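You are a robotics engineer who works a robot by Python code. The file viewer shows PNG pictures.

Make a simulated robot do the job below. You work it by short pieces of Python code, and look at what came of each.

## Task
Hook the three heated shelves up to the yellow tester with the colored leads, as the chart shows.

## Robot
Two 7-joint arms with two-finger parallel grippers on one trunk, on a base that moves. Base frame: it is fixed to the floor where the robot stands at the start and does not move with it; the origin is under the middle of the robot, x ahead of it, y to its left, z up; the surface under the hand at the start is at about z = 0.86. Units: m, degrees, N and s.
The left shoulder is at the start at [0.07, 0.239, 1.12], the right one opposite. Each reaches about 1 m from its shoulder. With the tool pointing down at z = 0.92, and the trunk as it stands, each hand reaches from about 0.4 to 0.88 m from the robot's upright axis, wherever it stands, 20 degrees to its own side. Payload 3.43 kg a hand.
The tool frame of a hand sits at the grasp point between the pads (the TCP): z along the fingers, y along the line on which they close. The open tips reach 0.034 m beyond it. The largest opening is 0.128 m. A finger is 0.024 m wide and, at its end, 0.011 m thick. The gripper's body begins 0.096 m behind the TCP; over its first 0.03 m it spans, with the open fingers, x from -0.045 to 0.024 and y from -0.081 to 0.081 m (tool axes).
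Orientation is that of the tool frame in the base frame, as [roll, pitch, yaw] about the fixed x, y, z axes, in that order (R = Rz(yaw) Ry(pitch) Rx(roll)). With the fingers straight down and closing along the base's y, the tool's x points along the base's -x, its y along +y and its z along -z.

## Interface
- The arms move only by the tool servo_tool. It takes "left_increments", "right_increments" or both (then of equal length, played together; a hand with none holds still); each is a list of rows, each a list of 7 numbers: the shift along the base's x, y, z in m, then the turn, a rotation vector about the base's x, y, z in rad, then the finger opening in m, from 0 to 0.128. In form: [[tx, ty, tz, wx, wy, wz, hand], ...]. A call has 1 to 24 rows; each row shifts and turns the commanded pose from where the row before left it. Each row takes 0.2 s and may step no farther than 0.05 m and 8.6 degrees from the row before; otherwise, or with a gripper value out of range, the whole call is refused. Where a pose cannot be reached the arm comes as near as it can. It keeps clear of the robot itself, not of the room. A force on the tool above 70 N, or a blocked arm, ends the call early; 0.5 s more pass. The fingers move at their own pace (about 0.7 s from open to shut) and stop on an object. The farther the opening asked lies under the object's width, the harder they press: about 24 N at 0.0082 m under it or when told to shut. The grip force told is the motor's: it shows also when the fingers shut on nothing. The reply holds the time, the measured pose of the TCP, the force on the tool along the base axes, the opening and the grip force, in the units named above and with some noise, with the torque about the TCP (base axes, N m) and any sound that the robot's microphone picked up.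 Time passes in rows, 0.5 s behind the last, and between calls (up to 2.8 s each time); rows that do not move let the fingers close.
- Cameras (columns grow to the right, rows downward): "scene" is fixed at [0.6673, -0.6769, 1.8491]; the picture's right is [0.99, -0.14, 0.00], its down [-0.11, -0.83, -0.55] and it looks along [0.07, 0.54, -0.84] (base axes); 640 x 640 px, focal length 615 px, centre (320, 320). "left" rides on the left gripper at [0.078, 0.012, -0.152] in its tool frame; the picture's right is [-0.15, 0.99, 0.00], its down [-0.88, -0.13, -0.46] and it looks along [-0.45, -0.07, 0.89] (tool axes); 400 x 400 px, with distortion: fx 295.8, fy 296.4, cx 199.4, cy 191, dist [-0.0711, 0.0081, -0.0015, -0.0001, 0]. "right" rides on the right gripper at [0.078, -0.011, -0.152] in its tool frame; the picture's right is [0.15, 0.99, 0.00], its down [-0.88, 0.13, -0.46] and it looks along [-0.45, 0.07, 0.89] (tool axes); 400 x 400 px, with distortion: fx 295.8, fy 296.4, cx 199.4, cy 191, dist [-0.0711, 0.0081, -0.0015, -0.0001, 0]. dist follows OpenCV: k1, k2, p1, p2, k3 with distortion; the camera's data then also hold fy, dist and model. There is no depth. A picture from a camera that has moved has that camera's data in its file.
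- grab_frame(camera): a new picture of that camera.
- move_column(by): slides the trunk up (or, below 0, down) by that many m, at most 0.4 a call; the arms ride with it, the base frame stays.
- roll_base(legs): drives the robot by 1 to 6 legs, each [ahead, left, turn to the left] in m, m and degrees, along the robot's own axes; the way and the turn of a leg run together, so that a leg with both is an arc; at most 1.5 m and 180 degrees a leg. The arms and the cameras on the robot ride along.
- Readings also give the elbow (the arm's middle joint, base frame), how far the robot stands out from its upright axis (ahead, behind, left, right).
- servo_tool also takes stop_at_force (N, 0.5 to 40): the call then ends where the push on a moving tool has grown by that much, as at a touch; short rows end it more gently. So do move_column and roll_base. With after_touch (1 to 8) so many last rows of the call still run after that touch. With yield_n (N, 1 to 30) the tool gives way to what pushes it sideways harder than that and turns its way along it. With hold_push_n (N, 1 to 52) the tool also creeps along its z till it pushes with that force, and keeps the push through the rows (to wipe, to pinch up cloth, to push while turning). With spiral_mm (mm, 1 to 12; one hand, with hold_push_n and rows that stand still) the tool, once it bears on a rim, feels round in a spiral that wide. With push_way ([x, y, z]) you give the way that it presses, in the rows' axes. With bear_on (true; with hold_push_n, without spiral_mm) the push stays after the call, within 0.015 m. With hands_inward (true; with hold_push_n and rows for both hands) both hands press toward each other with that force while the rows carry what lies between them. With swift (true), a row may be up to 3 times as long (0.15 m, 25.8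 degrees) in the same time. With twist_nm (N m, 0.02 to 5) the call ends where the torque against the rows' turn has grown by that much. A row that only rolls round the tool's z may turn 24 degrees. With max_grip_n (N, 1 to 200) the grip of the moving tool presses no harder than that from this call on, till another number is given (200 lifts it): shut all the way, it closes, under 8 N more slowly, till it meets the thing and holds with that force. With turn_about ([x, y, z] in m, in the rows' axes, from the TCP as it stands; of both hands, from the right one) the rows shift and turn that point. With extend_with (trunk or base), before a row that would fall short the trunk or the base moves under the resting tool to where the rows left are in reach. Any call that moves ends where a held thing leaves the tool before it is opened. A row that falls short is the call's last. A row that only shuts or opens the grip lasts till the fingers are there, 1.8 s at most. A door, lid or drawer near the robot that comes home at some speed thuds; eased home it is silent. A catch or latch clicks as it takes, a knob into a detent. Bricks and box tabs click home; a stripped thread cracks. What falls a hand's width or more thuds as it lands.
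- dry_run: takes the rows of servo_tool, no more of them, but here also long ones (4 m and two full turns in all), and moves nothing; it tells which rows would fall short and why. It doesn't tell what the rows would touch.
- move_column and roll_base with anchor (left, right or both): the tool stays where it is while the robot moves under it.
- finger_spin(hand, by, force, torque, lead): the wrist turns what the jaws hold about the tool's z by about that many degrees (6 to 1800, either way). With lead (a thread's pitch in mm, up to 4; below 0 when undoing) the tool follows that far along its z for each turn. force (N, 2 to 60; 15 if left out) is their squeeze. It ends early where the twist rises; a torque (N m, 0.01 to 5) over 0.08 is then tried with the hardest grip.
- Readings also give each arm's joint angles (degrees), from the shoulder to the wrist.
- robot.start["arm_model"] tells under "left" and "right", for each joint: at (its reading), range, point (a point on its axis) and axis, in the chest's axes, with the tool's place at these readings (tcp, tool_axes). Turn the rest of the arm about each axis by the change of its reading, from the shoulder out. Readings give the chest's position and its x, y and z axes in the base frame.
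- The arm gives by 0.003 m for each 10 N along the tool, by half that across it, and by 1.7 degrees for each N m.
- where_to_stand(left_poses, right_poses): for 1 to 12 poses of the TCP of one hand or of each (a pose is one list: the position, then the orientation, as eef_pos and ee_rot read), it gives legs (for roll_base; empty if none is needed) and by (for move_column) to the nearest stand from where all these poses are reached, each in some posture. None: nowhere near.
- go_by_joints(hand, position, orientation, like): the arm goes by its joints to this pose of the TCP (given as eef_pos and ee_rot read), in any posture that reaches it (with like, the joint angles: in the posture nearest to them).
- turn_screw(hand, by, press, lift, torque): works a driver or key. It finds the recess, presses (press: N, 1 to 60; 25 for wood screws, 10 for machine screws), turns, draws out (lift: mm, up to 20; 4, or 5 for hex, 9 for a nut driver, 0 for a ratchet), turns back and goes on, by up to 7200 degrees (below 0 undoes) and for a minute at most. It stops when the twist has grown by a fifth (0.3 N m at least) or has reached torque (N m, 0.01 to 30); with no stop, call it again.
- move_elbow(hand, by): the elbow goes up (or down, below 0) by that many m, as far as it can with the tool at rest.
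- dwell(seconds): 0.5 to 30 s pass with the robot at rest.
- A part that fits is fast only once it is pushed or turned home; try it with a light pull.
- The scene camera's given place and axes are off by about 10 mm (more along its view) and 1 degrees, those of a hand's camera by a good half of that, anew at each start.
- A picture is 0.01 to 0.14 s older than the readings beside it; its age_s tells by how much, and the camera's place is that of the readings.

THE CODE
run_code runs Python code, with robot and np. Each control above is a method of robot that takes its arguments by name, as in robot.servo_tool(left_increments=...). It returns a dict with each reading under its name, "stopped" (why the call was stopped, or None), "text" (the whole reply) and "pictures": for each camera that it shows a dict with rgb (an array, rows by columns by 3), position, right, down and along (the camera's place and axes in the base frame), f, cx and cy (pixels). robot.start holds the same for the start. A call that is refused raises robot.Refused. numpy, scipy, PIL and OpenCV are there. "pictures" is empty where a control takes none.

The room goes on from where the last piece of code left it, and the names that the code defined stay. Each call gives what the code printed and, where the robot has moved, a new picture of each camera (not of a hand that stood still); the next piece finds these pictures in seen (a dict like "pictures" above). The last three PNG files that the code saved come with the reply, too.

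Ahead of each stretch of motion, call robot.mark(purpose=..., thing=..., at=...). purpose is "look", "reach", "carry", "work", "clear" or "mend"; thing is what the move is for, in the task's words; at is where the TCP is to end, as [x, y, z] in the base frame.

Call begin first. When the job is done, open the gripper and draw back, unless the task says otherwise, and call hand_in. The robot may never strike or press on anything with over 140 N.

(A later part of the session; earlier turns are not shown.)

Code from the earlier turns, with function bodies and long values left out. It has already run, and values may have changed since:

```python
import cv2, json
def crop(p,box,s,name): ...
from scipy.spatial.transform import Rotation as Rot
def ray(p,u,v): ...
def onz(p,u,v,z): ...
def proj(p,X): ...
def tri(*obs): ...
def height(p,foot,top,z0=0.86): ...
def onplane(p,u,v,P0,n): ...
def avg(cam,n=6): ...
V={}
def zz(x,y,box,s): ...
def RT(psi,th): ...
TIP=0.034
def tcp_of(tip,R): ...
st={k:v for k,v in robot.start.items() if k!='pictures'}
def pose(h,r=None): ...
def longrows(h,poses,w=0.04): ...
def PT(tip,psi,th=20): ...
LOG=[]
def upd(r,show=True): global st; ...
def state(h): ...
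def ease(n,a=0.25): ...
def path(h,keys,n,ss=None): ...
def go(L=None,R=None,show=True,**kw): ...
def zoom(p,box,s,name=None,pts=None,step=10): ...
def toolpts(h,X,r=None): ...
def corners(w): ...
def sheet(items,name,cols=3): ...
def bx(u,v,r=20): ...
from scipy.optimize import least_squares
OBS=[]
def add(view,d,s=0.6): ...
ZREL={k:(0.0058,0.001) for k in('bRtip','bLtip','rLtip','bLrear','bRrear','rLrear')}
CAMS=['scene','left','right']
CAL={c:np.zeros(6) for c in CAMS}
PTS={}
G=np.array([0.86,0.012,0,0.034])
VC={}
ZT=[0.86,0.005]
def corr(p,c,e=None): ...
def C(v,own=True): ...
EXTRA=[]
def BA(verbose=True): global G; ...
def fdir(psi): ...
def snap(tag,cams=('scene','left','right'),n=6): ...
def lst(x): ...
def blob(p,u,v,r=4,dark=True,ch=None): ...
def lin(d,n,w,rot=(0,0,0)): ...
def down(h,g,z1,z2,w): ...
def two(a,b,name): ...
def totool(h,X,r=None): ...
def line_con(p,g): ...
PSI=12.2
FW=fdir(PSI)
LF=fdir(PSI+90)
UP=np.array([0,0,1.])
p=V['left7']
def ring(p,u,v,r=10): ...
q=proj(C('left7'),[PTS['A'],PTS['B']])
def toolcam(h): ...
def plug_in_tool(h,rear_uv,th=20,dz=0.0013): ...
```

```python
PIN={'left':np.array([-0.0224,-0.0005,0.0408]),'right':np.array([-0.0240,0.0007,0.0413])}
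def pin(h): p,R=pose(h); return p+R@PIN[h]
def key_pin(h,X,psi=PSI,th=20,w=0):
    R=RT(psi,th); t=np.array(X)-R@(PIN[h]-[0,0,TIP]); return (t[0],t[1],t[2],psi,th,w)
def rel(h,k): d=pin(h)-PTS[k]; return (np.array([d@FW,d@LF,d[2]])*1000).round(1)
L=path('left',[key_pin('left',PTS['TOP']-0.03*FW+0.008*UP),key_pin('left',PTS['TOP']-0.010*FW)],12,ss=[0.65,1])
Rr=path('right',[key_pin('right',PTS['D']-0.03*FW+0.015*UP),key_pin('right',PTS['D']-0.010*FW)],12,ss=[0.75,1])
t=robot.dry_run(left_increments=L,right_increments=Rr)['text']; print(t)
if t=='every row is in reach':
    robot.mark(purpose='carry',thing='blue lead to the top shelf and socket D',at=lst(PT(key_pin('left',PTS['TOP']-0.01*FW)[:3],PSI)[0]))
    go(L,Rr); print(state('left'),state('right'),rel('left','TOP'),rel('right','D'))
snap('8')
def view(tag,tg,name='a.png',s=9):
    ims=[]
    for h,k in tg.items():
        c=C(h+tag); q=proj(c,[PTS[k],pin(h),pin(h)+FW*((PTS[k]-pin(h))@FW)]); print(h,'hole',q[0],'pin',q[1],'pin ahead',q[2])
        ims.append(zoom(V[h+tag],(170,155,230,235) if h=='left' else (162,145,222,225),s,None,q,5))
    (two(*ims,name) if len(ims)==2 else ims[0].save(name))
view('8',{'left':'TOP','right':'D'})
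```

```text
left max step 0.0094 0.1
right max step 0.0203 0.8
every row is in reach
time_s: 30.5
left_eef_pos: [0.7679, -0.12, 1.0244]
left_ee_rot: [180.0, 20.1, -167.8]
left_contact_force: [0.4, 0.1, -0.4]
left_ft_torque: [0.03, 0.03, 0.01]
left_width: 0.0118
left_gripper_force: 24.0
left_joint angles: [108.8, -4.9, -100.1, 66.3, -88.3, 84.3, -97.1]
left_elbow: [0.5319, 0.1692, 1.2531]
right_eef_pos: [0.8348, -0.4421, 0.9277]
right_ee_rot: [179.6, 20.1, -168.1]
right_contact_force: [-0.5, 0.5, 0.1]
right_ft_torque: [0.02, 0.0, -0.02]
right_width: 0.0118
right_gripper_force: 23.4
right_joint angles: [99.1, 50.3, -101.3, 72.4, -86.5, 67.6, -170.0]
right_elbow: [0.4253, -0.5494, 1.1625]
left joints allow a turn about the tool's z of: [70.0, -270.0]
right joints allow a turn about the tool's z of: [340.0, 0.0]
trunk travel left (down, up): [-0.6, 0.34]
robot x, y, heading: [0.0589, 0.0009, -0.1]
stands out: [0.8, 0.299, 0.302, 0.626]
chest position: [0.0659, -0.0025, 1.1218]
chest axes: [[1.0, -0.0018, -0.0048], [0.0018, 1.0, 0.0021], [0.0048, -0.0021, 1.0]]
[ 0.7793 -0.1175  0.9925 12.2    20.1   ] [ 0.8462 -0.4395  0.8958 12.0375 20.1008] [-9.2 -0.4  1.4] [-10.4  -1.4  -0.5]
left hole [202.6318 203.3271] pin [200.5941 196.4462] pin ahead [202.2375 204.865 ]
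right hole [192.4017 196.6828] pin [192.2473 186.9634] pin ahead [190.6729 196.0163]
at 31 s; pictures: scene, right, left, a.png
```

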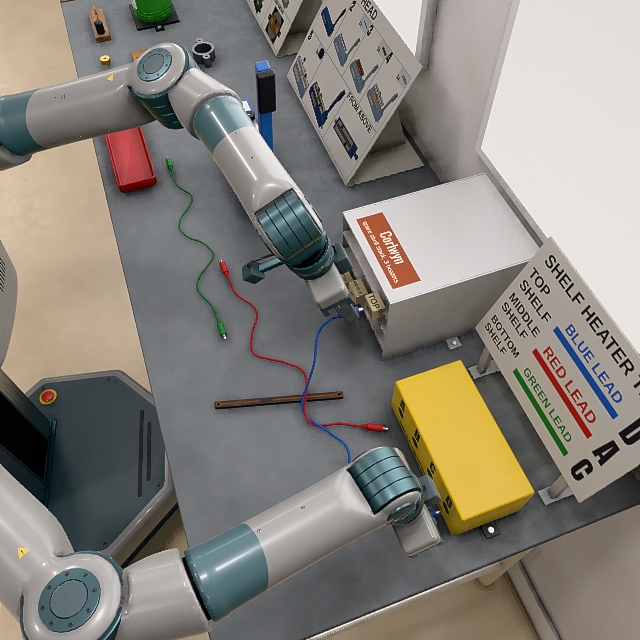

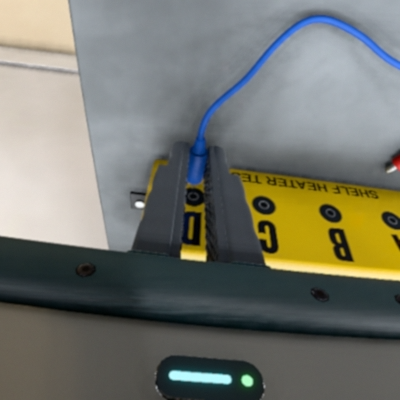

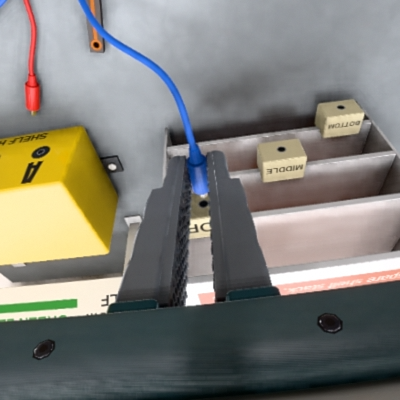

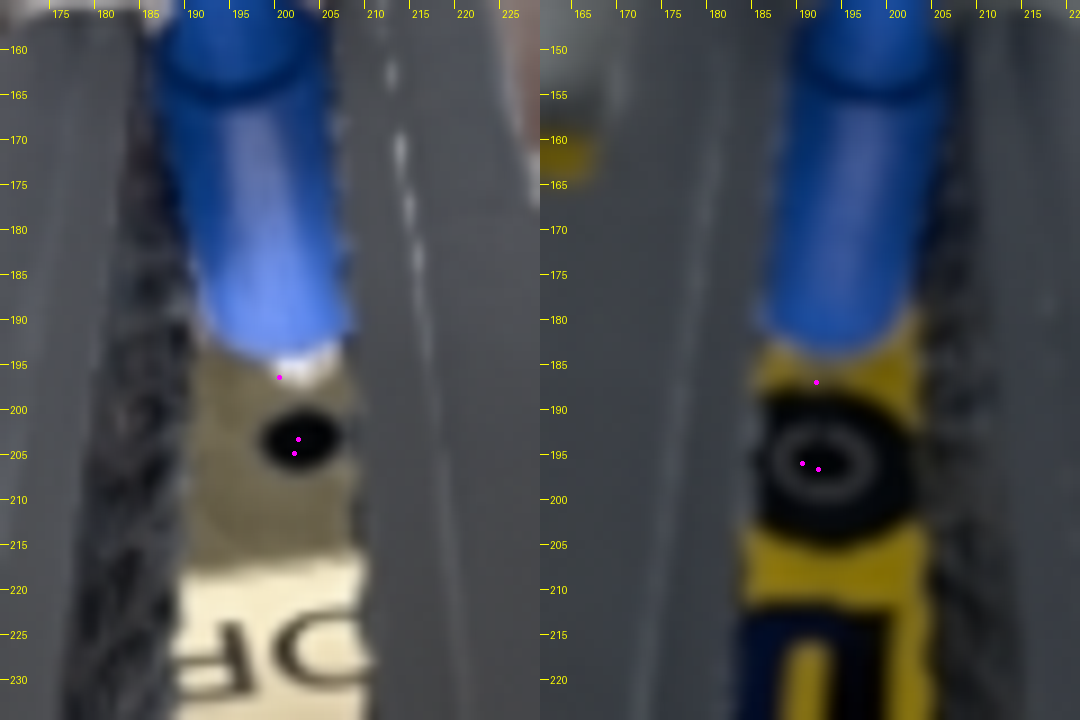

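```python
for h in('left','right'):
    for k in range(9):
        v=V[h+str(k)]; p,R=v['pose']; print(h,k,((v['position']-p)@R*1000).round(1),(np.array(v['along'])@R).round(4),(np.array(v['right'])@R).round(4),v['sd'])
for v in VC: print(v,(VC[v][:3]*1000).round(1),np.degrees(VC[v][3:]).round(2))
```

```text
left 0 [  78.7   12.3 -151.1] [-0.4547 -0.0699  0.8879] [-0.1474  0.9891  0.0025] [0. 0. 0.]
left 1 [  77.2   12.8 -151.5] [-0.4502 -0.0669  0.8904] [-0.1463  0.9892  0.0005] [0. 0. 0.]
left 2 [  76.9   12.5 -152.7] [-0.4501 -0.067   0.8905] [-0.1471  0.9892 -0.    ] [0. 0. 0.]
left 3 [  75.9   12.2 -153.2] [-0.4504 -0.0667  0.8904] [-0.1465  0.9892  0.    ] [0. 0. 0.]
left 4 [  76.6   12.4 -153.5] [-0.4498 -0.0688  0.8905] [-0.1485  0.9889  0.0013] [0. 0. 0.]
left 5 [  76.9   12.7 -152.8] [-0.451  -0.0676  0.8899] [-0.1461  0.9893  0.0012] [0. 0. 0.]
left 6 [  77.4   12.  -153.2] [-0.4499 -0.0677  0.8905] [-0.1457  0.9893  0.0016] [0. 0. 0.]
left 7 [  77.5   11.3 -152.7] [-0.4492 -0.065   0.8911] [-0.1442  0.9896 -0.0004] [0. 0. 0.]
left 8 [  77.5   13.1 -152.1] [-0.4496 -0.0652  0.8909] [-0.1439  0.9896 -0.0003] [0. 0. 0.]
right 0 [  76.7  -10.7 -152.4] [-0.4533  0.0664  0.8889] [ 0.1445  0.9895 -0.0003] [0. 0. 0.]
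right 1 [  76.8  -12.3 -152.8] [-0.4497  0.067   0.8908] [0.1473 0.9891 0.    ] [0. 0. 0.]
right 2 [  76.   -12.1 -152.8] [-0.4519  0.0678  0.8895] [ 0.1457  0.9893 -0.0014] [0. 0. 0.]
right 3 [  75.9  -10.3 -151.3] [-0.4486  0.0658  0.8913] [0.1466 0.9892 0.0008] [0. 0. 0.]
right 4 [  77.8  -11.2 -150.7] [-0.4492  0.066   0.891 ] [0.1461 0.9893 0.0005] [0. 0. 0.]
right 5 [  76.6  -12.3 -150.8] [-0.4518  0.0701  0.8894] [ 0.1479  0.9889 -0.0027] [0. 0. 0.]
right 6 [  77.4  -12.8 -150.4] [-0.4512  0.0671  0.8899] [0.1475 0.989  0.0002] [0. 0. 0.]
right 7 [  76.5  -12.8 -149.8] [-0.4511  0.0644  0.8902] [0.1447 0.9896 0.0018] [0. 0. 0.]
right 8 [  76.8  -11.3 -150.8] [-0.4521  0.066   0.8896] [0.1467 0.9891 0.0011] [0. 0. 0.]
left0 [-0.1  0.   0. ] [0.02 0.06 0.01]
left1 [0.1 0.2 0.1] [ 0.04 -0.01 -0.03]
right0 [-0.1  0.  -0. ] [0.01 0.04 0.01]
right1 [ 0.2 -0.2 -0.1] [-0.05 -0.02  0.02]
left2 [-0.  0.  0.] [ 0.  0. -0.]
right2 [-0.2 -0.1 -0. ] [-0.    0.05 -0.04]
left3 [ 0.  -0.2 -0.2] [-0.04 -0.01  0.01]
right3 [-0.2  0.  -0.1] [ 0.01  0.02 -0.01]
right6 [0.3 0.  0.5] [ 0.03 -0.15 -0.02]
left7 [ 0.2  0.1 -0.2] [ 0.01 -0.03  0.  ]
right7 [-0.1  0.1 -0. ] [0.01 0.03 0.02]
at 31 s; pictures: none, as the robot has not moved
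```

```python
def camM(v):
    M=np.array([v['right'],v['down'],v['along']]).T; U,_,Vt=np.linalg.svd(M); return U@Vt
MOUNT={}
for h in('left','right'):
    vs=[V[h+str(k)] for k in range(9)]
    MOUNT[h]=(np.mean([(v['position']-v['pose'][0])@v['pose'][1] for v in vs],0),Rot.from_matrix([v['pose'][1].T@camM(v) for v in vs]).mean().as_matrix())
def cam2pose(h,v):
    R=camM(v)@MOUNT[h][1].T; return np.array(v['position'])-R@MOUNT[h][0],R
for h in('left','right'):
    for k in range(9): V[h+str(k)]['rpose']=V[h+str(k)]['pose']; V[h+str(k)]['pose']=cam2pose(h,V[h+str(k)])
pose_read=pose
CP={h:V[h+'8']['pose'] for h in('left','right')}
def pose(h,r=None): return pose_read(h,r) if r is not None else CP[h]
def upd(r,show=True):
    st.update({k:v for k,v in r.items() if k!='pictures'}); LOG.append(dict(st))
    for h in('left','right'): CP[h]=cam2pose(h,robot.grab_frame(camera=h)['pictures'][h])
    if show is True:
        print('\n'.join(l for l in r['text'].split('\n') if not any(l.startswith(s) for s in('trunk','robot x','stands','chest'))))
    return r
for h in('left','right'):
    for k in(2,3,4):
        p,R=V[h+str(k)]['pose']; print(h,k,p+R[:,2]*TIP)
p=V['left8']; q=proj(C('left8'),[PTS[k] for k in('MID','BOT','A','stripB')])
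add('left8',{'TOP':blob(p,202.8,203.5,6)+(.3,),'MID':blob(p,*q[0],6)+(.3,),'BOT':blob(p,*q[1],5)+(.3,),'A':ring(p,*q[2],12)+(.4,),'stripB':blob(p,*q[3],4)+(.5,)})
p=V['right8']; q=proj(C('right8'),[PTS[k] for k in 'CB'])
add('right8',{'D':(193,195.9,.4),'C':ring(p,*q[0],14)+(.3,),'B':ring(p,*q[1],14)+(.3,)})
print([o for o in OBS if o[0][-1]=='8'])
BA(['A','B','C','D','TOP','MID','BOT'])
for h,uv,tv in(('left',(196.3,159.5),(203,195.8)),('right',(198,151),(191.8,185.3))):
    c=C(h+'4'); p,R=V[h+'4']['pose']; a=onz(c,*uv,0.866); b=onz(c,*tv,0.866); print(h,(a-p)@R,(b-p)@R,np.linalg.norm(a-b))
two(zoom(V['left4'],(175,135,225,205),8,None,None,5),zoom(V['left8'],(175,135,225,205),8,None,None,5),'a.png')
two(zoom(V['right4'],(175,125,225,195),8,None,None,5),zoom(V['right8'],(175,125,225,195),8,None,None,5),'b.png')
```

```text
left 2 [0.4486 0.3044 0.8858]
left 3 [0.4496 0.3057 0.8646]
left 4 [0.449  0.305  0.8665]
right 2 [ 0.6526 -0.0907  0.8888]
right 3 [ 0.654  -0.0922  0.864 ]
right 4 [ 0.654  -0.0913  0.863 ]
[('left8', 'TOP', np.float64(203.1), np.float64(203.4), 0.3), ('left8', 'MID', np.float64(280.97), np.float64(148.78), 0.3), ('left8', 'BOT', np.float64(340.4), np.float64(106.93), 0.3), ('left8', 'A', np.float64(40.3), np.float64(151.73), 0.4), ('left8', 'stripB', np.float64(95.79), np.float64(44.61), 0.5), ('right8', 'D', 193, 195.9, 0.4), ('right8', 'C', np.float64(263.23), np.float64(204.88), 0.3), ('right8', 'B', np.float64(330.02), np.float64(212.91), 0.3)]
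cost 28.1 n 159 G [0.86   0.0114 0.0007 0.0347] [0.0005 0.0002 0.0002 0.0007]
scene [-3.7826  5.3851  3.0629] [ 0.0976 -0.5658  0.1952]
left [-0.8675 -1.6473 10.7052] [0.1272 0.2498 0.11  ]
right [ 1.9897  4.2597 -3.9485] [-0.4953  0.184   0.1019]
A [ 0.8448 -0.2652  0.8979] [0.6 0.6 0.8]
B [ 0.8566 -0.32    0.8979] [0.6 0.5 0.8]
BOT [0.782  0.0224 0.8967] [0.7 0.5 1. ]
C [ 0.8685 -0.3749  0.8979] [0.6 0.5 0.8]
D [ 0.8802 -0.4297  0.8978] [0.7 0.5 0.8]
MID [ 0.7964 -0.0441  0.9447] [0.5 0.4 0.9]
TOP [ 0.8109 -0.1107  0.9926] [0.8 0.4 0.9]
left [0.0085 0.0001 0.0314] [-0.0237 -0.0001  0.0432] 0.03431897283352503
right [0.0089 0.     0.0276] [-0.0222 -0.0001  0.0389] 0.033133128780141706
at 31 s; pictures: a.png, b.png
```

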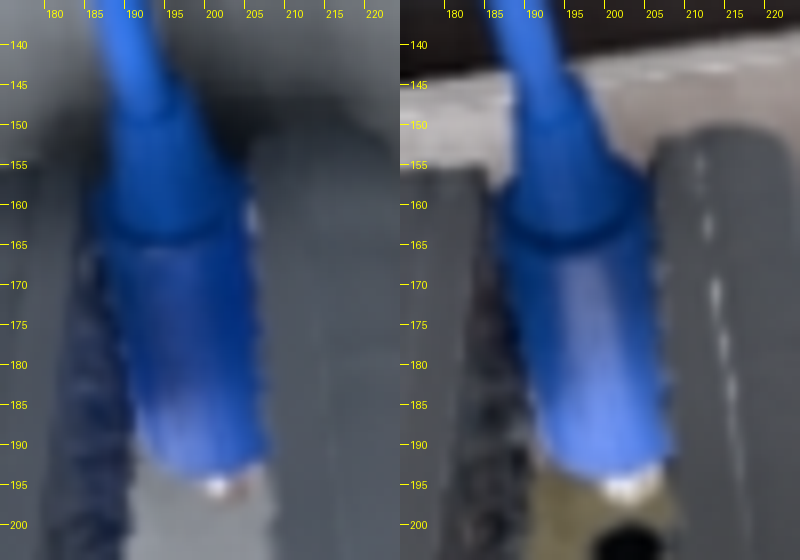

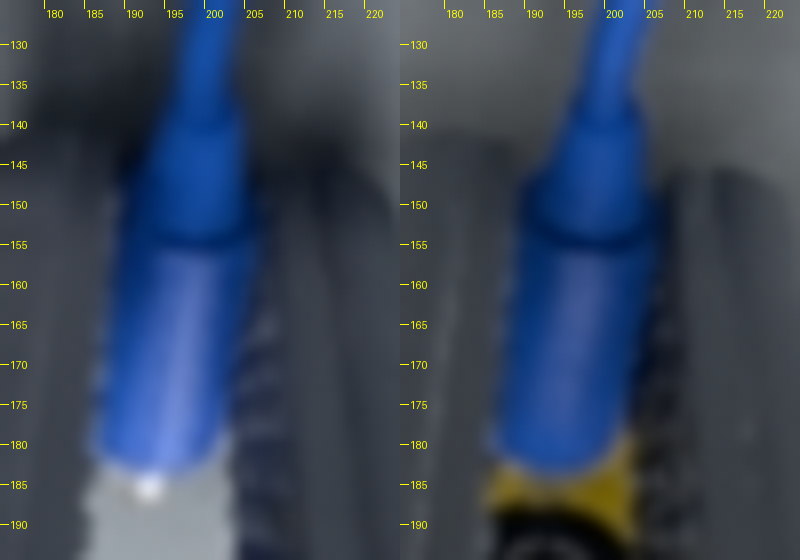

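```python
def match(a,b,u,v,r=14,ini=(0,0)):
    A=cv2.cvtColor(a['rgb'],cv2.COLOR_RGB2LAB)[...,1].astype(np.float32);B=cv2.cvtColor(b['rgb'],cv2.COLOR_RGB2LAB)[...,1].astype(np.float32)
    T=cv2.getRectSubPix(A,(2*r+1,2*r+1),(float(u),float(v)))
    def f(d): return (cv2.getRectSubPix(B,(2*r+1,2*r+1),(float(u+d[0]),float(v+d[1])))-T).ravel()
    return least_squares(f,np.array(ini,float)+0.01,diff_step=None,jac=lambda d:np.stack([(f(d+e)-f(d-e))/0.6 for e in(np.array([.3,0]),np.array([0,.3]))],1)).x
def camfrom(h,tag,src):
    v=dict(V[h+tag])
    if src=='read':
        p,R=v['rpose']; v['position']=p+R@MOUNT[h][0]; v['right'],v['down'],v['along']=(R@MOUNT[h][1]).T
    return C(v)
for h,uv in(('right',(186,92)),('left',(73,228))):
    print(h,'measured',match(V[h+'3'],V[h+'4'],*uv))
    for src in('cam','read'):
        X=onz(camfrom(h,'3',src),*uv,0.868); print(src,proj(camfrom(h,'4',src),X)[0]-uv)
# centroid of the red body in views 1..4 on the bench plane
def redc(v,u0,v0,r=26):
    a=v['rgb'].astype(float); m=(a[...,0]-a[...,2]>50).astype(np.uint8); m=cv2.morphologyEx(m,cv2.MORPH_OPEN,np.ones((9,9),np.uint8)); yy,xx=np.mgrid[:400,:400]
    m=m*((xx-u0)**2+(yy-v0)**2<r*r); return (m*xx).sum()/m.sum(),(m*yy).sum()/m.sum()
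for h,X0 in(('right',[0.614,-0.052,0.867]),('left',[0.511,0.40,0.866])):
    for t in '1234':
        q=proj(C(h+t),X0)[0]; c=redc(V[h+t],*q); print(h,t,onz(camfrom(h,t,'cam'),*c,0.8665),onz(camfrom(h,t,'read'),*c,0.8665))
```

```text
right measured [-1.9615 -0.1428]
cam [-1.1908  1.9499]
read [-2.2953 -1.8435]
left measured [-0.5019 -1.1052]
cam [-0.0361 -2.0511]
read [-1.0285 -2.8887]
right 1 [ 0.6132 -0.0503  0.8665] [ 0.614  -0.0503  0.8665]
right 2 [ 0.6147 -0.0517  0.8665] [ 0.6142 -0.0507  0.8665]
right 3 [ 0.6147 -0.0522  0.8665] [ 0.6134 -0.0525  0.8665]
right 4 [ 0.6136 -0.0519  0.8665] [ 0.6142 -0.0536  0.8665]
left 1 [0.5109 0.398  0.8665] [0.5113 0.3992 0.8665]
left 2 [0.5112 0.3982 0.8665] [0.5113 0.3982 0.8665]
left 3 [0.5112 0.398  0.8665] [0.5117 0.3958 0.8665]
left 4 [0.5112 0.3997 0.8665] [0.5108 0.3982 0.8665]
at 31 s; pictures: none, as the robot has not moved
```

```python
def blend(a,b): return (a[0]+b[0])/2,Rot.from_matrix([a[1],b[1]]).mean().as_matrix()
def setpose(v,h,P):
    v['pose']=P; v['position']=P[0]+P[1]@MOUNT[h][0]; v['right'],v['down'],v['along']=(P[1]@MOUNT[h][1]).T
for h in('left','right'):
    for k in range(9): v=V[h+str(k)]; setpose(v,h,blend(v['pose'],v['rpose']))
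    CP[h]=V[h+'8']['pose']
def upd(r,show=True):
    st.update({k:v for k,v in r.items() if k!='pictures'}); LOG.append(dict(st))
    for h in('left','right'): CP[h]=blend(cam2pose(h,robot.grab_frame(camera=h)['pictures'][h]),pose_read(h))
    if show is True:
        print('\n'.join(l for l in r['text'].split('\n') if not any(l.startswith(s) for s in('trunk','robot x','stands','chest'))))
    return r
def snap(tag,cams=('scene','left','right'),n=6):
    for c in cams:
        v=V[c+tag]=avg(c,n); v.pop('r')
        if c!='scene': setpose(v,c,CP[c]); v['w']=st[c+'_width']
import inspect
_ls=least_squares
def BA(verbose=True,res_thr=1.2):
    global G
    names=sorted({o[1] for o in OBS if not o[1].startswith('F')}); views=sorted({o[0] for o in OBS if V[o[0]]['cam']!='scene'})
    for n in names:
        if n not in PTS:
            ob=[(C(o[0]),o[2],o[3]) for o in OBS if o[1]==n]
            PTS[n]=tri(*ob)[0] if len(ob)>1 else onz(*ob[0],0.866)
    x0=np.r_[np.concatenate([CAL[c] for c in CAMS]),G,np.concatenate([VC.get(v,np.zeros(6)) for v in views]),np.concatenate([PTS[n] for n in names])]
    byv={}
    for o in OBS: byv.setdefault(o[0],[]).append(o)
    def un(x):
        cal={c:x[6*i:6*i+6] for i,c in enumerate(CAMS)}; g=x[18:22]; k=22
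        vc={v:x[k+6*i:k+6*i+6] for i,v in enumerate(views)}; k+=6*len(views)
        return cal,g,vc,{n:x[k+3*i:k+3*i+3] for i,n in enumerate(names)}
    def f(x,det=False):
        cal,g,vc,pts=un(x); res=[];D=[]
        for v,os in byv.items():
            p=V[v]; cam=p['cam']; S_=[o for o in os if not o[1].startswith('F')]; F_=[o for o in os if o[1].startswith('F')]
            if S_:
                e=proj(corr(p,cal[cam],vc.get(v)),np.array([pts[o[1]] for o in S_]))-np.array([o[2:4] for o in S_]); res+=list((e/np.array([[o[4]] for o in S_])).ravel()); D+=[(v,o[1],x_) for o,x_ in zip(S_,e)]
            if F_:
                X=np.array([[(1 if o[1][1]=='+' else -1)*g[1],(1 if o[1][2]=='+' else -1)*(p['w']/2+g[2]),g[3]] for o in F_]); X=p['pose'][0]+X@p['pose'][1].T
                e=proj(corr(p,cal[cam]),X)-np.array([o[2:4] for o in F_]); res+=list((e/np.array([[o[4]] for o in F_])).ravel()); D+=[(v,o[1],x_) for o,x_ in zip(F_,e)]
        if det: return D
        res+=list(cal['scene']/np.r_[.01,.01,.015,[.0175]*3])
        for c in('left','right'): res+=list(cal[c]/np.r_[.005,.005,.008,[.01]*3])
        res+=list((g-np.array([ZT[0],0.012,0,0.034]))/np.array([ZT[1],0.0005,0.0007,0.0007]))
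        for v in views: res+=list(vc[v]/np.r_[[.0006]*3,[.0015]*3])
        for n,(z,s) in ZREL.items():
            if n in pts: res.append((pts[n][2]-g[0]-z)/s)
        for e in EXTRA: res+=list(e(pts,g))
        return np.array(res)
    s=least_squares(f,x0,x_scale=0.001,loss='soft_l1',f_scale=2,max_nfev=15)
    cal,G,vc,pts=un(s.x); CAL.update(cal);VC.update(vc);PTS.update(pts)
    cov=np.linalg.pinv(s.jac.T@s.jac); sd=un(np.sqrt(np.diag(cov)))
    print('cost',round(s.cost,1),'n',len(s.fun)-len(s.x),'G',G)
    for c in CAMS: print(c,(cal[c][:3]*1000).round(1),np.degrees(cal[c][3:]).round(2))
    for n in names:
        if verbose is True or (verbose and n in verbose): print(n,pts[n],(sd[3][n]*1000).round(1))
    for v,n,e in f(s.x,True):
        if np.linalg.norm(e)>res_thr: print('  res',v,n,e.round(1))
BA(['A','B','C','D','TOP','MID','BOT'])
def truepose(v):
    p,R=V[v]['pose']; e=VC.get(v,np.zeros(6)); c=C(v,False)['position']; Q=Rot.from_rotvec(e[3:]).as_matrix()
    return c+e[:3]+Q@(p-c),Q@R
for h,uv,tv in(('left',(196.3,159.8),(203,196)),('right',(198,151),(192,185.5))):
    rear,fw,up=plug_in_tool(h,uv); tip=onplane(toolcam(h),*tv,rear,up); PIN[h]=tip+0.0003*fw
    print(h,rear,tip,np.linalg.norm(tip-rear),(rear-[0,0,TIP])@fw)
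    c=C(h+'3'); print('  plug z seen from view 3',onz(c,*uv,0.866), truepose(h+'3')[0]+truepose(h+'3')[1][:,2]*TIP)
def relv(v,k):
    h=V[v]['cam']; p,R=truepose(v); d=p+R@PIN[h]-PTS[k]; return (np.array([d@FW,d@LF,d[2]])*1000).round(1)
print(relv('left8','TOP'),relv('right8','D'))
```

```text
cost 21.6 n 159 G [0.8599 0.0114 0.0007 0.0345]
scene [-5.3  5.4  2.8] [ 0.1  -0.49  0.16]
left [-0.8 -1.5 10.4] [0.15 0.24 0.05]
right [ 2.3  4.3 -4.6] [-0.54  0.12  0.05]
A [ 0.8445 -0.2651  0.8986] [0.6 0.6 0.9]
B [ 0.8564 -0.32    0.8986] [0.6 0.6 0.9]
BOT [0.7818 0.0223 0.8971] [0.7 0.6 1. ]
C [ 0.8682 -0.375   0.8986] [0.7 0.5 0.9]
D [ 0.88   -0.4299  0.8986] [0.8 0.6 0.9]
MID [ 0.7963 -0.0441  0.9451] [0.6 0.5 0.9]
TOP [ 0.8108 -0.1106  0.993 ] [0.8 0.4 1. ]
left [0.009  0.0002 0.0293] [-0.0228  0.0001  0.0409] 0.033805372406005466 -0.010041299198334965
  plug z seen from view 3 [0.4558 0.2964 0.866 ] [0.4498 0.3052 0.8641]
right [0.008  0.0002 0.0297] [-0.0238  0.0002  0.0413] 0.03385629742983068 -0.009017843723677066
  plug z seen from view 3 [ 0.6481 -0.0837  0.866 ] [ 0.6532 -0.0921  0.8638]
[-8.3  1.   0.5] [-9.8 -1.9 -1.5]
at 31 s; pictures: none, as the robot has not moved
```

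```python
def B3(f,l,u): return (f*FW+l*LF+u*UP)/1000
robot.mark(purpose='work',thing='blue plug into the top shelf socket',at=lst(pose('left')[0]+0.018*FW))
L=lin(B3(5.3,-1.0,-0.5),2,0)+lin(B3(15,0,0),15,0)
Rr=lin(B3(4.8,1.9,1.5),2,0)+lin((0,0,0),15,0)
r=go(L,Rr,stop_at_force=6); print(rel('left','TOP'),rel('right','D'))
snap('9'); view('9',{'left':'TOP','right':'D'})
```

```text
time_s: 32.7
left_eef_pos: [0.7751, -0.1182, 1.0238]
left_ee_rot: [180.0, 20.0, -167.6]
left_contact_force: [-0.1, -0.4, -0.8]
left_ft_torque: [-0.01, 0.01, 0.0]
left_width: 0.0118
left_gripper_force: 24.2
left_joint angles: [108.5, -5.3, -100.2, 64.4, -88.4, 84.2, -98.5]
left_elbow: [0.5348, 0.1666, 1.2522]
right_eef_pos: [0.8393, -0.4382, 0.9282]
right_ee_rot: [179.6, 20.1, -168.0]
right_contact_force: [-0.2, 1.1, -0.5]
right_ft_torque: [0.0, 0.02, 0.01]
right_width: 0.0118
right_gripper_force: 23.6
right_joint angles: [99.0, 49.6, -101.2, 71.5, -86.3, 67.7, -170.2]
right_elbow: [0.4277, -0.5455, 1.161]
left joints allow a turn about the tool's z of: [70.0, -270.0]
right joints allow a turn about the tool's z of: [340.0, 0.0]
stopped in row 8 (left hand): the force on the tool changed by as much as was asked; the commanded pose now lies on the row's line, as far along as the tool got
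[-1.   0.1  0.7] [-5.5  0.  -1.1]
left hole [203.0802 196.5289] pin [203.0539 196.2828] pin ahead [203.2275 197.2104]
right hole [191.0103 191.749 ] pin [191.9521 185.7713] pin ahead [191.104  190.6376]
at 33 s; pictures: scene, right, left, a.png
```

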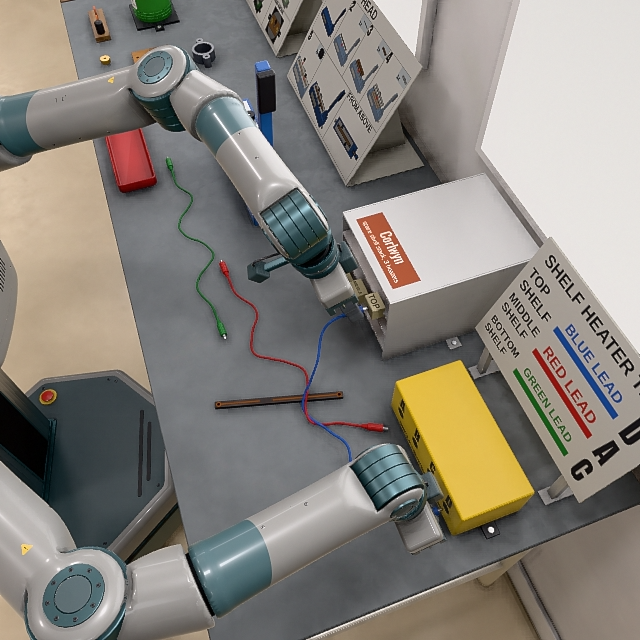

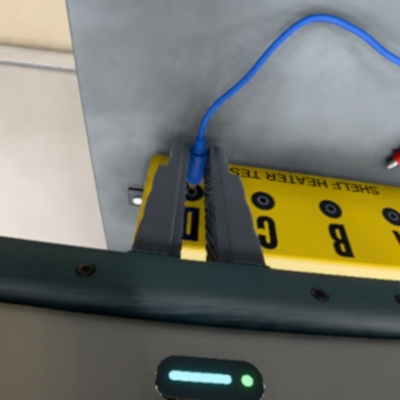

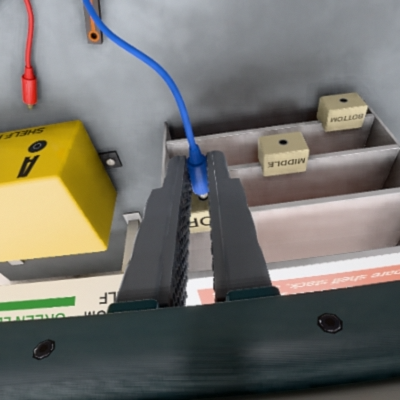

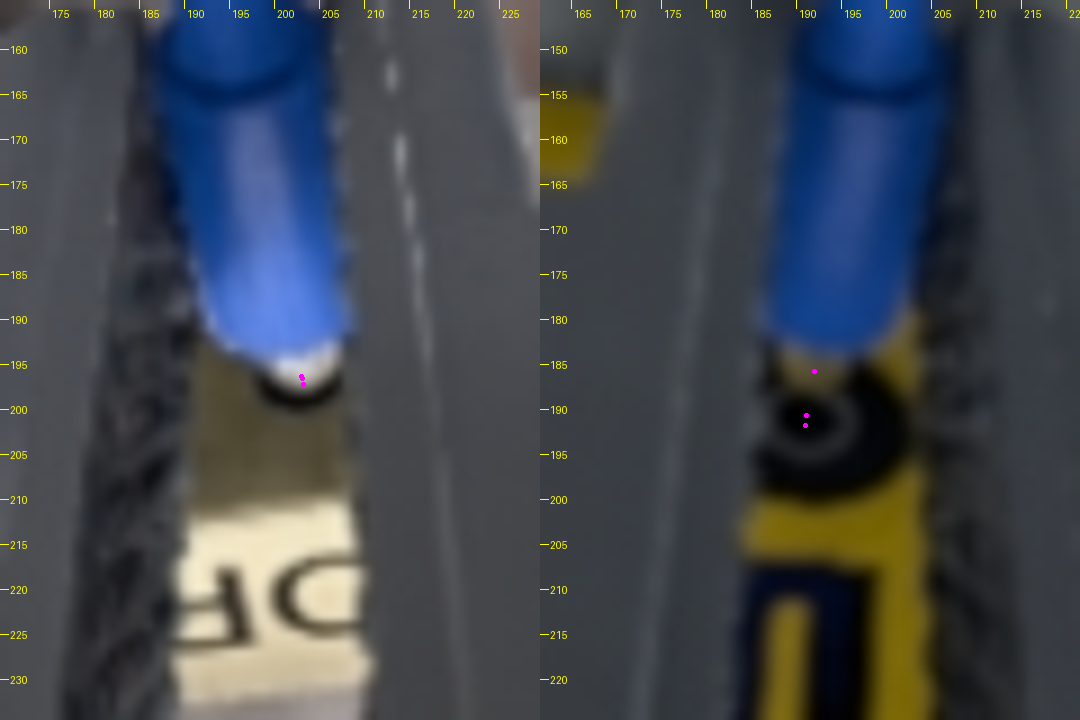

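```python
r=go(lin((0,0,0),3,0),None,hold_push_n=15,spiral_mm=3,push_way=lst(FW)); print(rel('left','TOP'))
snap('10',('left',)); view('10',{'left':'TOP'})
```

```text
time_s: 37.7
left_eef_pos: [0.7892, -0.1173, 1.0274]
left_ee_rot: [179.1, 13.4, -167.8]
left_contact_force: [-4.6, -0.2, 1.9]
left_mean force: [-7.77, -1.4, 1.7]
left_ft_torque: [-0.01, 0.01, 0.06]
left_width: 0.0118
left_gripper_force: 23.3
left_joint angles: [106.7, -8.2, -98.2, 52.3, -83.7, 88.4, -108.1]
left_elbow: [0.5312, 0.1448, 1.241]
right_eef_pos: [0.8406, -0.4385, 0.9278]
right_ee_rot: [179.6, 20.1, -168.0]
right_contact_force: [-0.6, -0.9, 0.1]
right_mean force: [-0.02, 0.05, -0.03]
right_ft_torque: [-0.02, 0.03, -0.01]
right_width: 0.0118
right_gripper_force: 24.0
right_joint angles: [98.9, 49.4, -101.2, 71.3, -86.3, 67.7, -170.3]
right_elbow: [0.4295, -0.544, 1.1637]
left joints allow a turn about the tool's z of: [60.0, -280.0]
the left tool went since the first touch: [0.0092, 0.0015, 0.003]
heard: snap
stopped in row 3 (left hand): it sank and bears again, or is held from two sides; the commanded pose is now the measured one
[ 9.2 -0.4  0. ]
left hole [201.9398 186.1155] pin [203.0539 196.2828] pin ahead [201.3126 186.2273]
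at 38 s; pictures: scene, left, a.png
```

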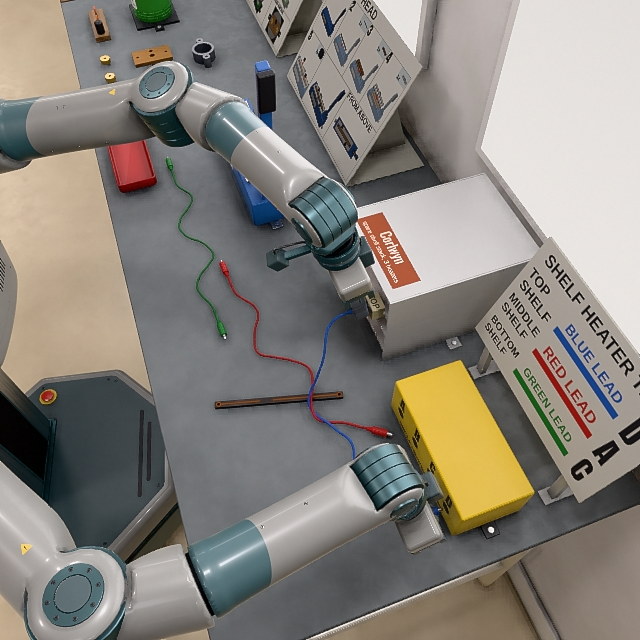

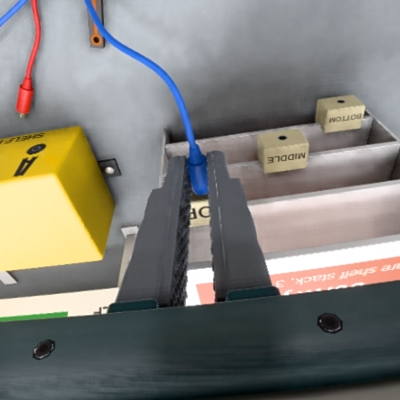

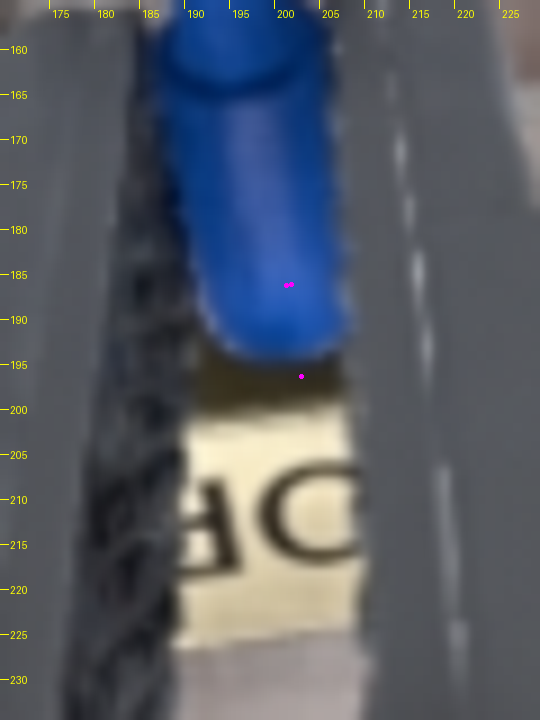

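```python
r=go(lin(B3(-3,0,0),10,0),None,stop_at_force=3); print(rel('left','TOP'))
p=V['right9']; q=proj(C('right9'),[PTS[k] for k in 'CB'])
add('right9',{'D':(191.4,191.2,.4),'C':ring(p,*q[0],14)+(.3,),'B':ring(p,*q[1],14)+(.3,)})
p=V['left9']; q=proj(C('left9'),[PTS[k] for k in('MID','BOT','A','stripB')])
add('left9',{'MID':blob(p,*q[0],6)+(.3,),'BOT':blob(p,*q[1],5)+(.3,),'A':ring(p,*q[2],12)+(.4,),'stripB':blob(p,*q[3],4)+(.5,)})
p=V['left10']; q=proj(C('left10'),[PTS[k] for k in('MID','BOT','A','stripB')])
add('left10',{'MID':blob(p,*q[0],6)+(.3,),'BOT':blob(p,*q[1],5)+(.3,),'A':ring(p,*q[2],12)+(.4,),'stripB':blob(p,*q[3],4)+(.5,)})
BA(['D','TOP'])
print(relv('left9','TOP'),relv('left10','TOP'),relv('right9','D'))
snap('11',('left','right')); view('11',{'left':'TOP','right':'D'})
```

```text
time_s: 40.7
left_eef_pos: [0.789, -0.1173, 1.0272]
left_ee_rot: [179.1, 13.8, -167.8]
left_contact_force: [1.6, 1.3, -0.1]
left_ft_torque: [0.06, -0.12, -0.01]
left_width: 0.0118
left_gripper_force: 23.6
left_joint angles: [106.8, -7.9, -98.2, 53.1, -83.9, 88.2, -107.5]
left_elbow: [0.5344, 0.1458, 1.2369]
right_eef_pos: [0.8397, -0.4385, 0.9282]
right_ee_rot: [179.6, 20.2, -168.0]
right_contact_force: [0.3, 0.4, -0.3]
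right_ft_torque: [0.04, 0.0, 0.0]
right_width: 0.0118
right_gripper_force: 24.2
right_joint angles: [99.1, 49.6, -101.2, 71.6, -86.4, 67.7, -170.2]
right_elbow: [0.4288, -0.5463, 1.1643]
left joints allow a turn about the tool's z of: [60.0, -280.0]
stopped in row 10 (left hand): the force on the tool changed by as much as was asked; the commanded pose now lies on the row's line, as far along as the tool got
[ 8.6 -0.8 -0.3]
cost 24.0 n 181 G [0.8599 0.0114 0.0007 0.0345]
scene [-5.6  5.4  2.6] [ 0.11 -0.48  0.15]
left [-0.8 -1.5 10.5] [0.16 0.24 0.06]
right [ 2.2  4.3 -4.6] [-0.55  0.12  0.07]
D [ 0.88   -0.4299  0.8984] [0.7 0.5 0.8]
TOP [ 0.8108 -0.1106  0.993 ] [0.7 0.4 0.9]
[-0.8  0.1  0.3] [ 8.5 -0.1 -0.2] [-5.5 -0.1 -0.7]
left hole [202.5684 187.2949] pin [203.0629 196.3772] pin ahead [201.4583 187.1567]
right hole [191.4379 191.4188] pin [191.9716 185.7744] pin ahead [191.1362 190.579 ]
at 41 s; pictures: scene, a.png
```

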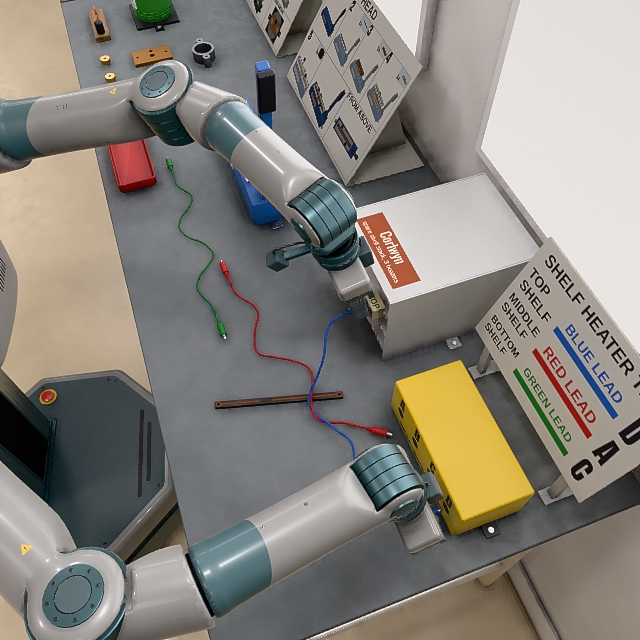

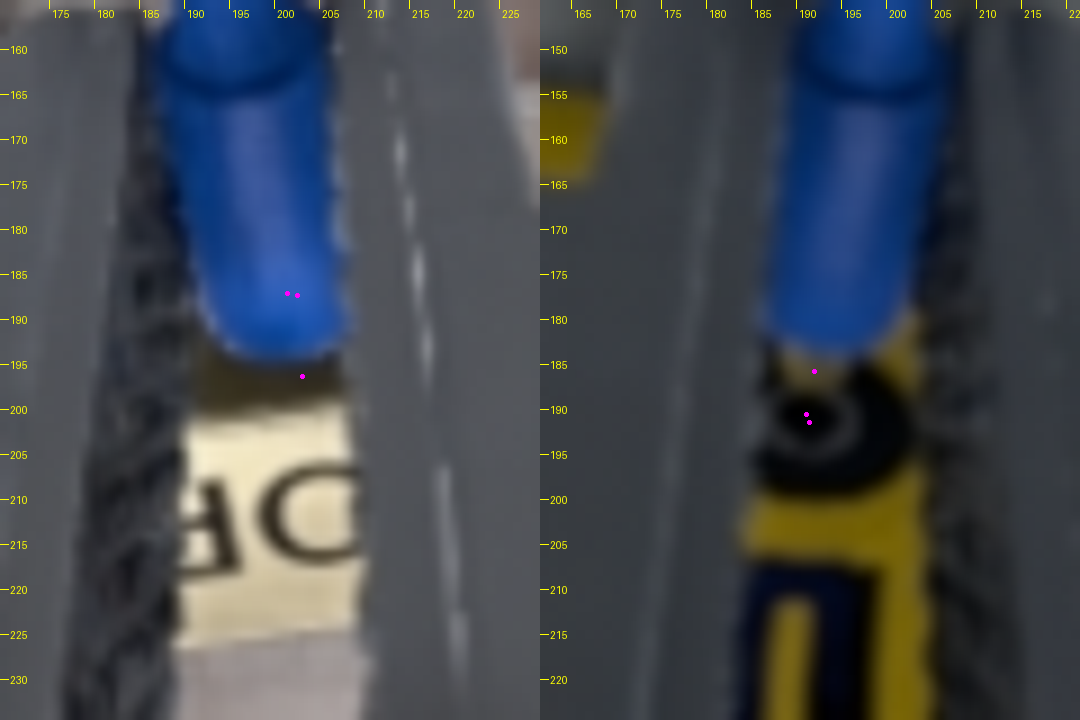

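```python
robot.mark(purpose='work',thing='blue plug into tester socket D',at=lst(pose('right')[0]+0.015*FW))
Rr=lin(B3(2.5,0.1,0.6),1,0)+lin(B3(17,0,0),17,0)
L=lin((0,0,0),18,0.026)
r=go(L,Rr,stop_at_force=13); print(rel('right','D'))
snap('12',('left','right')); view('12',{'left':'TOP','right':'D'})
```

```text
time_s: 45.5
left_eef_pos: [0.7887, -0.1171, 1.0271]
left_ee_rot: [179.1, 13.8, -167.9]
left_contact_force: [-0.2, -1.0, -1.3]
left_ft_torque: [-0.02, 0.01, 0.0]
left_width: 0.0255
left_gripper_force: 0.1
left_joint angles: [106.6, -8.2, -98.3, 52.4, -83.9, 88.3, -108.0]
left_elbow: [0.5331, 0.1457, 1.238]
right_eef_pos: [0.8533, -0.4349, 0.9282]
right_ee_rot: [179.6, 19.6, -168.1]
right_contact_force: [-10.4, 1.8, 2.9]
right_ft_torque: [0.06, 0.27, 0.13]
right_width: 0.0118
right_gripper_force: 24.2
right_joint angles: [96.4, 47.2, -96.8, 66.8, -87.6, 70.0, -172.2]
right_elbow: [0.4421, -0.5309, 1.1506]
left joints allow a turn about the tool's z of: [60.0, -280.0]
right joints allow a turn about the tool's z of: [340.0, 0.0]
heard: snap
[ 9.3  0.4 -1. ]
left hole [202.3339 187.7467] pin [203.0629 196.3772] pin ahead [201.5046 187.4932]
right hole [192.7805 177.8987] pin [191.9716 185.7744] pin ahead [193.4644 177.0081]
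at 45 s; pictures: scene, right, left, a.png
```

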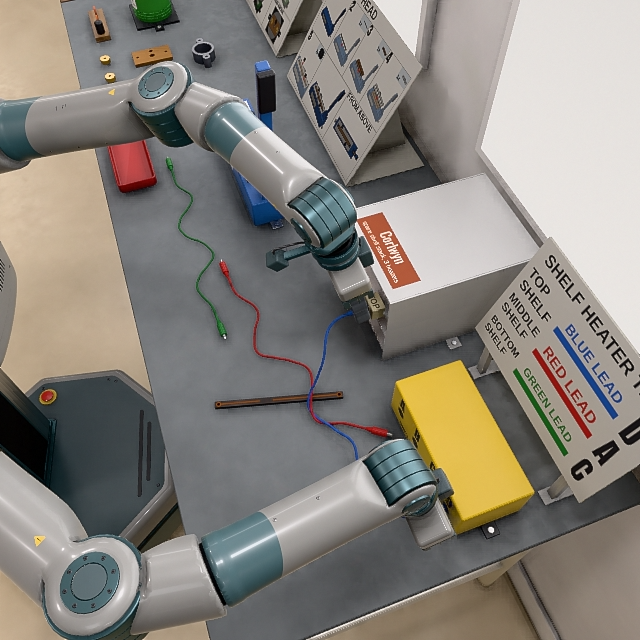

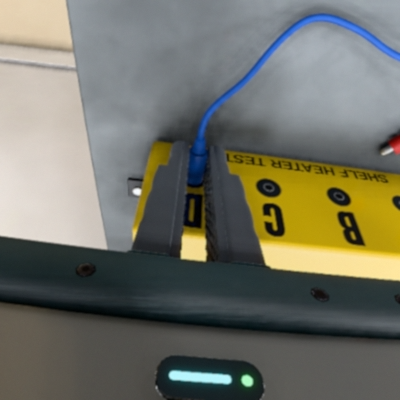

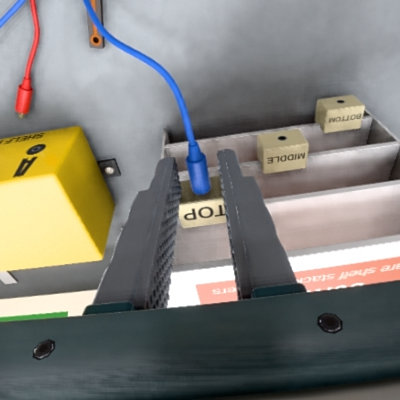

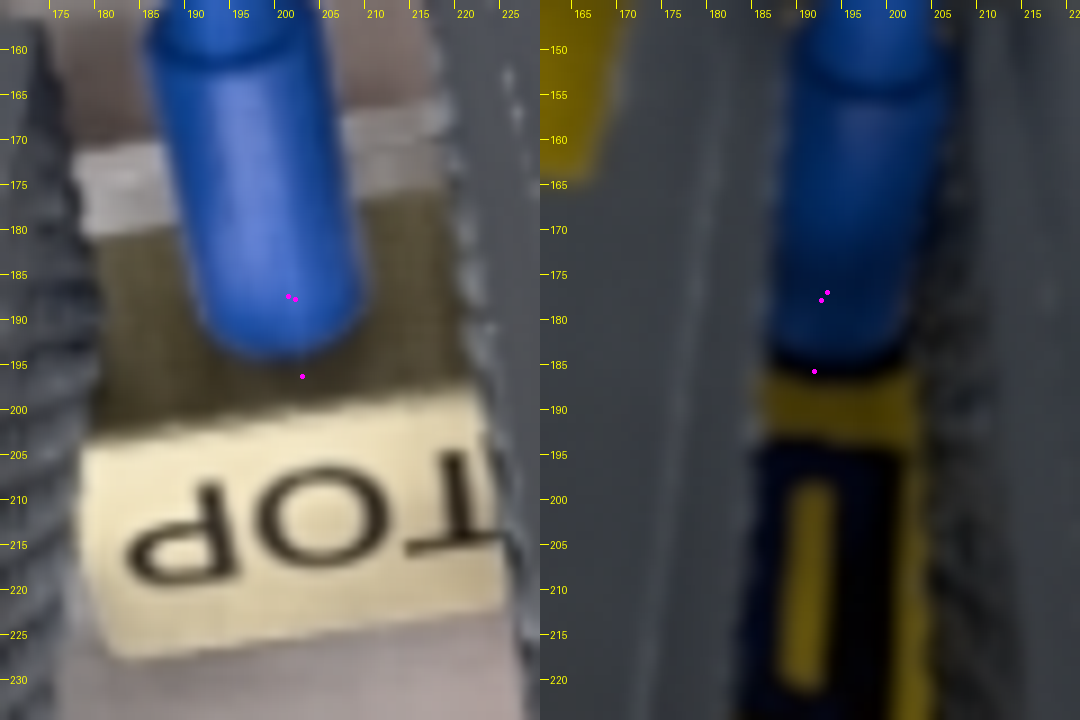

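```python
r=go(None,lin(B3(-4,0,0),2,0)+lin(B3(-4.5,0,0),9,0),stop_at_force=3); print(rel('right','D'))
snap('13',('scene','right')); view('13',{'right':'D'})
crop(V['scene13'],(190,230,420,480),4,'b.png')
```

```text
time_s: 47.3
left_eef_pos: [0.7901, -0.1164, 1.0257]
left_ee_rot: [179.1, 13.7, -167.8]
left_contact_force: [-0.4, 0.4, -0.3]
left_ft_torque: [0.01, -0.01, -0.01]
left_width: 0.0255
left_gripper_force: 0.1
left_joint angles: [106.7, -8.1, -98.3, 52.7, -83.9, 88.2, -107.7]
left_elbow: [0.5346, 0.1474, 1.2377]
right_eef_pos: [0.8528, -0.4348, 0.9277]
right_ee_rot: [179.8, 20.6, -168.2]
right_contact_force: [2.6, 2.8, 1.8]
right_ft_torque: [0.04, -0.09, 0.04]
right_width: 0.0118
right_gripper_force: 23.7
right_joint angles: [96.4, 48.1, -96.7, 68.6, -88.4, 69.2, -171.0]
right_elbow: [0.4405, -0.5373, 1.1574]
right joints allow a turn about the tool's z of: [340.0, 0.0]
stopped in row 6 (right hand): the force on the tool changed by as much as was asked; the commanded pose now lies on the row's line, as far along as the tool got
[ 9.5  0.9 -0. ]
right hole [192.2475 176.8624] pin [191.9716 185.7744] pin ahead [193.455  177.0069]
at 47 s; pictures: scene, a.png, b.png
```

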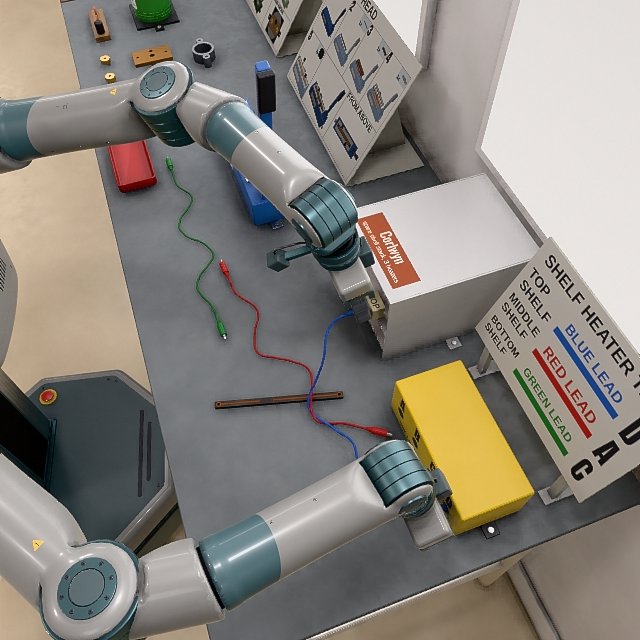

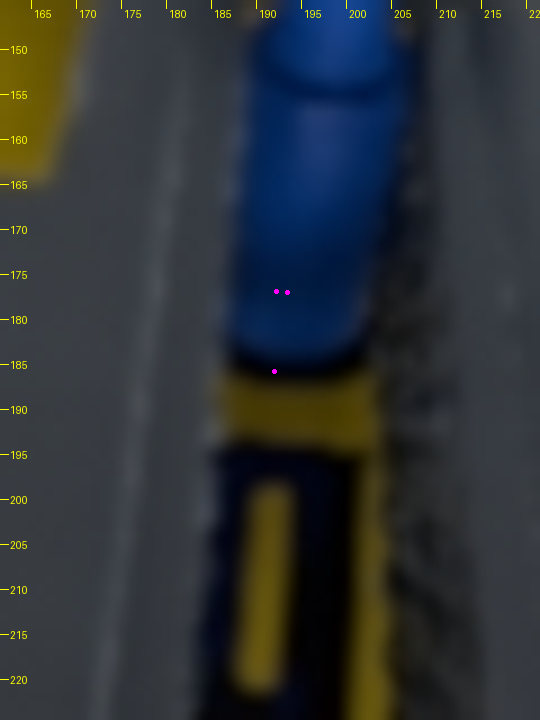

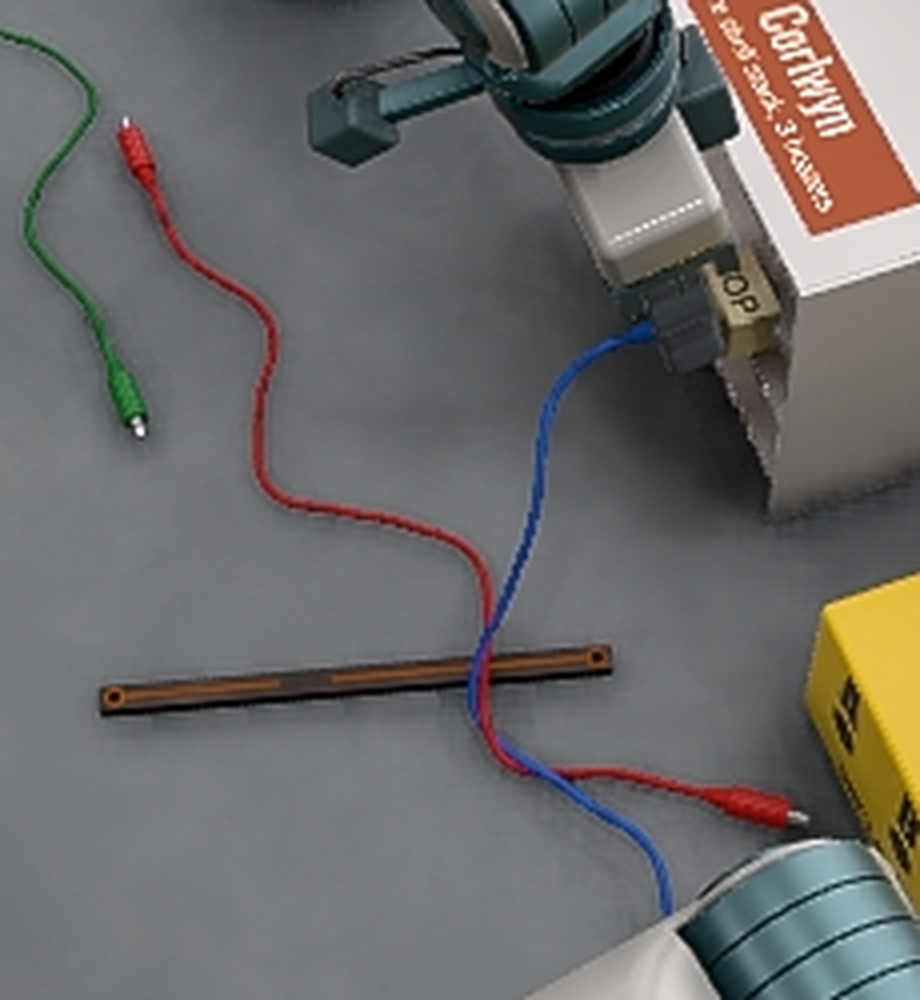

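```python
def colmask(v,col):
    a=v['rgb'].astype(float); r,g,b=a[...,0],a[...,1],a[...,2]
    return {'r':r-np.maximum(g,b),'g':g-np.maximum(r,b),'b':b-np.maximum(r,g)}[col]
s=C('scene13'); B4=(190,230)
est={}
for k,(a,b) in dict(rL=((125,120),(146,175)),rR=((806,820),(728,800))).items():
    A=onz(s,*zz(*a,B4,4),0.866);B=onz(s,*zz(*b,B4,4),0.866); d=A-B; est[k]=(A,B,np.degrees(np.arctan2(d[1],d[0]))); print(k,A,B,np.linalg.norm(d),est[k][2])
q=proj(C('left12'),[est['rR'][0],est['rR'][1]]); print(q)
two(zoom(V['left12'],(0,65,55,130),9,None,q,5),zoom(V['scene13'],(205,245,245,290),12,None,proj(s,[est['rL'][0],est['rL'][1]]),5),'a.png')
```

```text
rL [0.558  0.1317 0.866 ] [0.5669 0.0949 0.866 ] 0.03789934424359801 103.49494215794563
rR [ 0.8268 -0.2889  0.866 ] [ 0.7957 -0.2755  0.866 ] 0.03385347995774965 -23.397736824440695
[[ 19.8737 116.0922]
 [ 24.4709  86.7447]]
at 47 s; pictures: a.png
```

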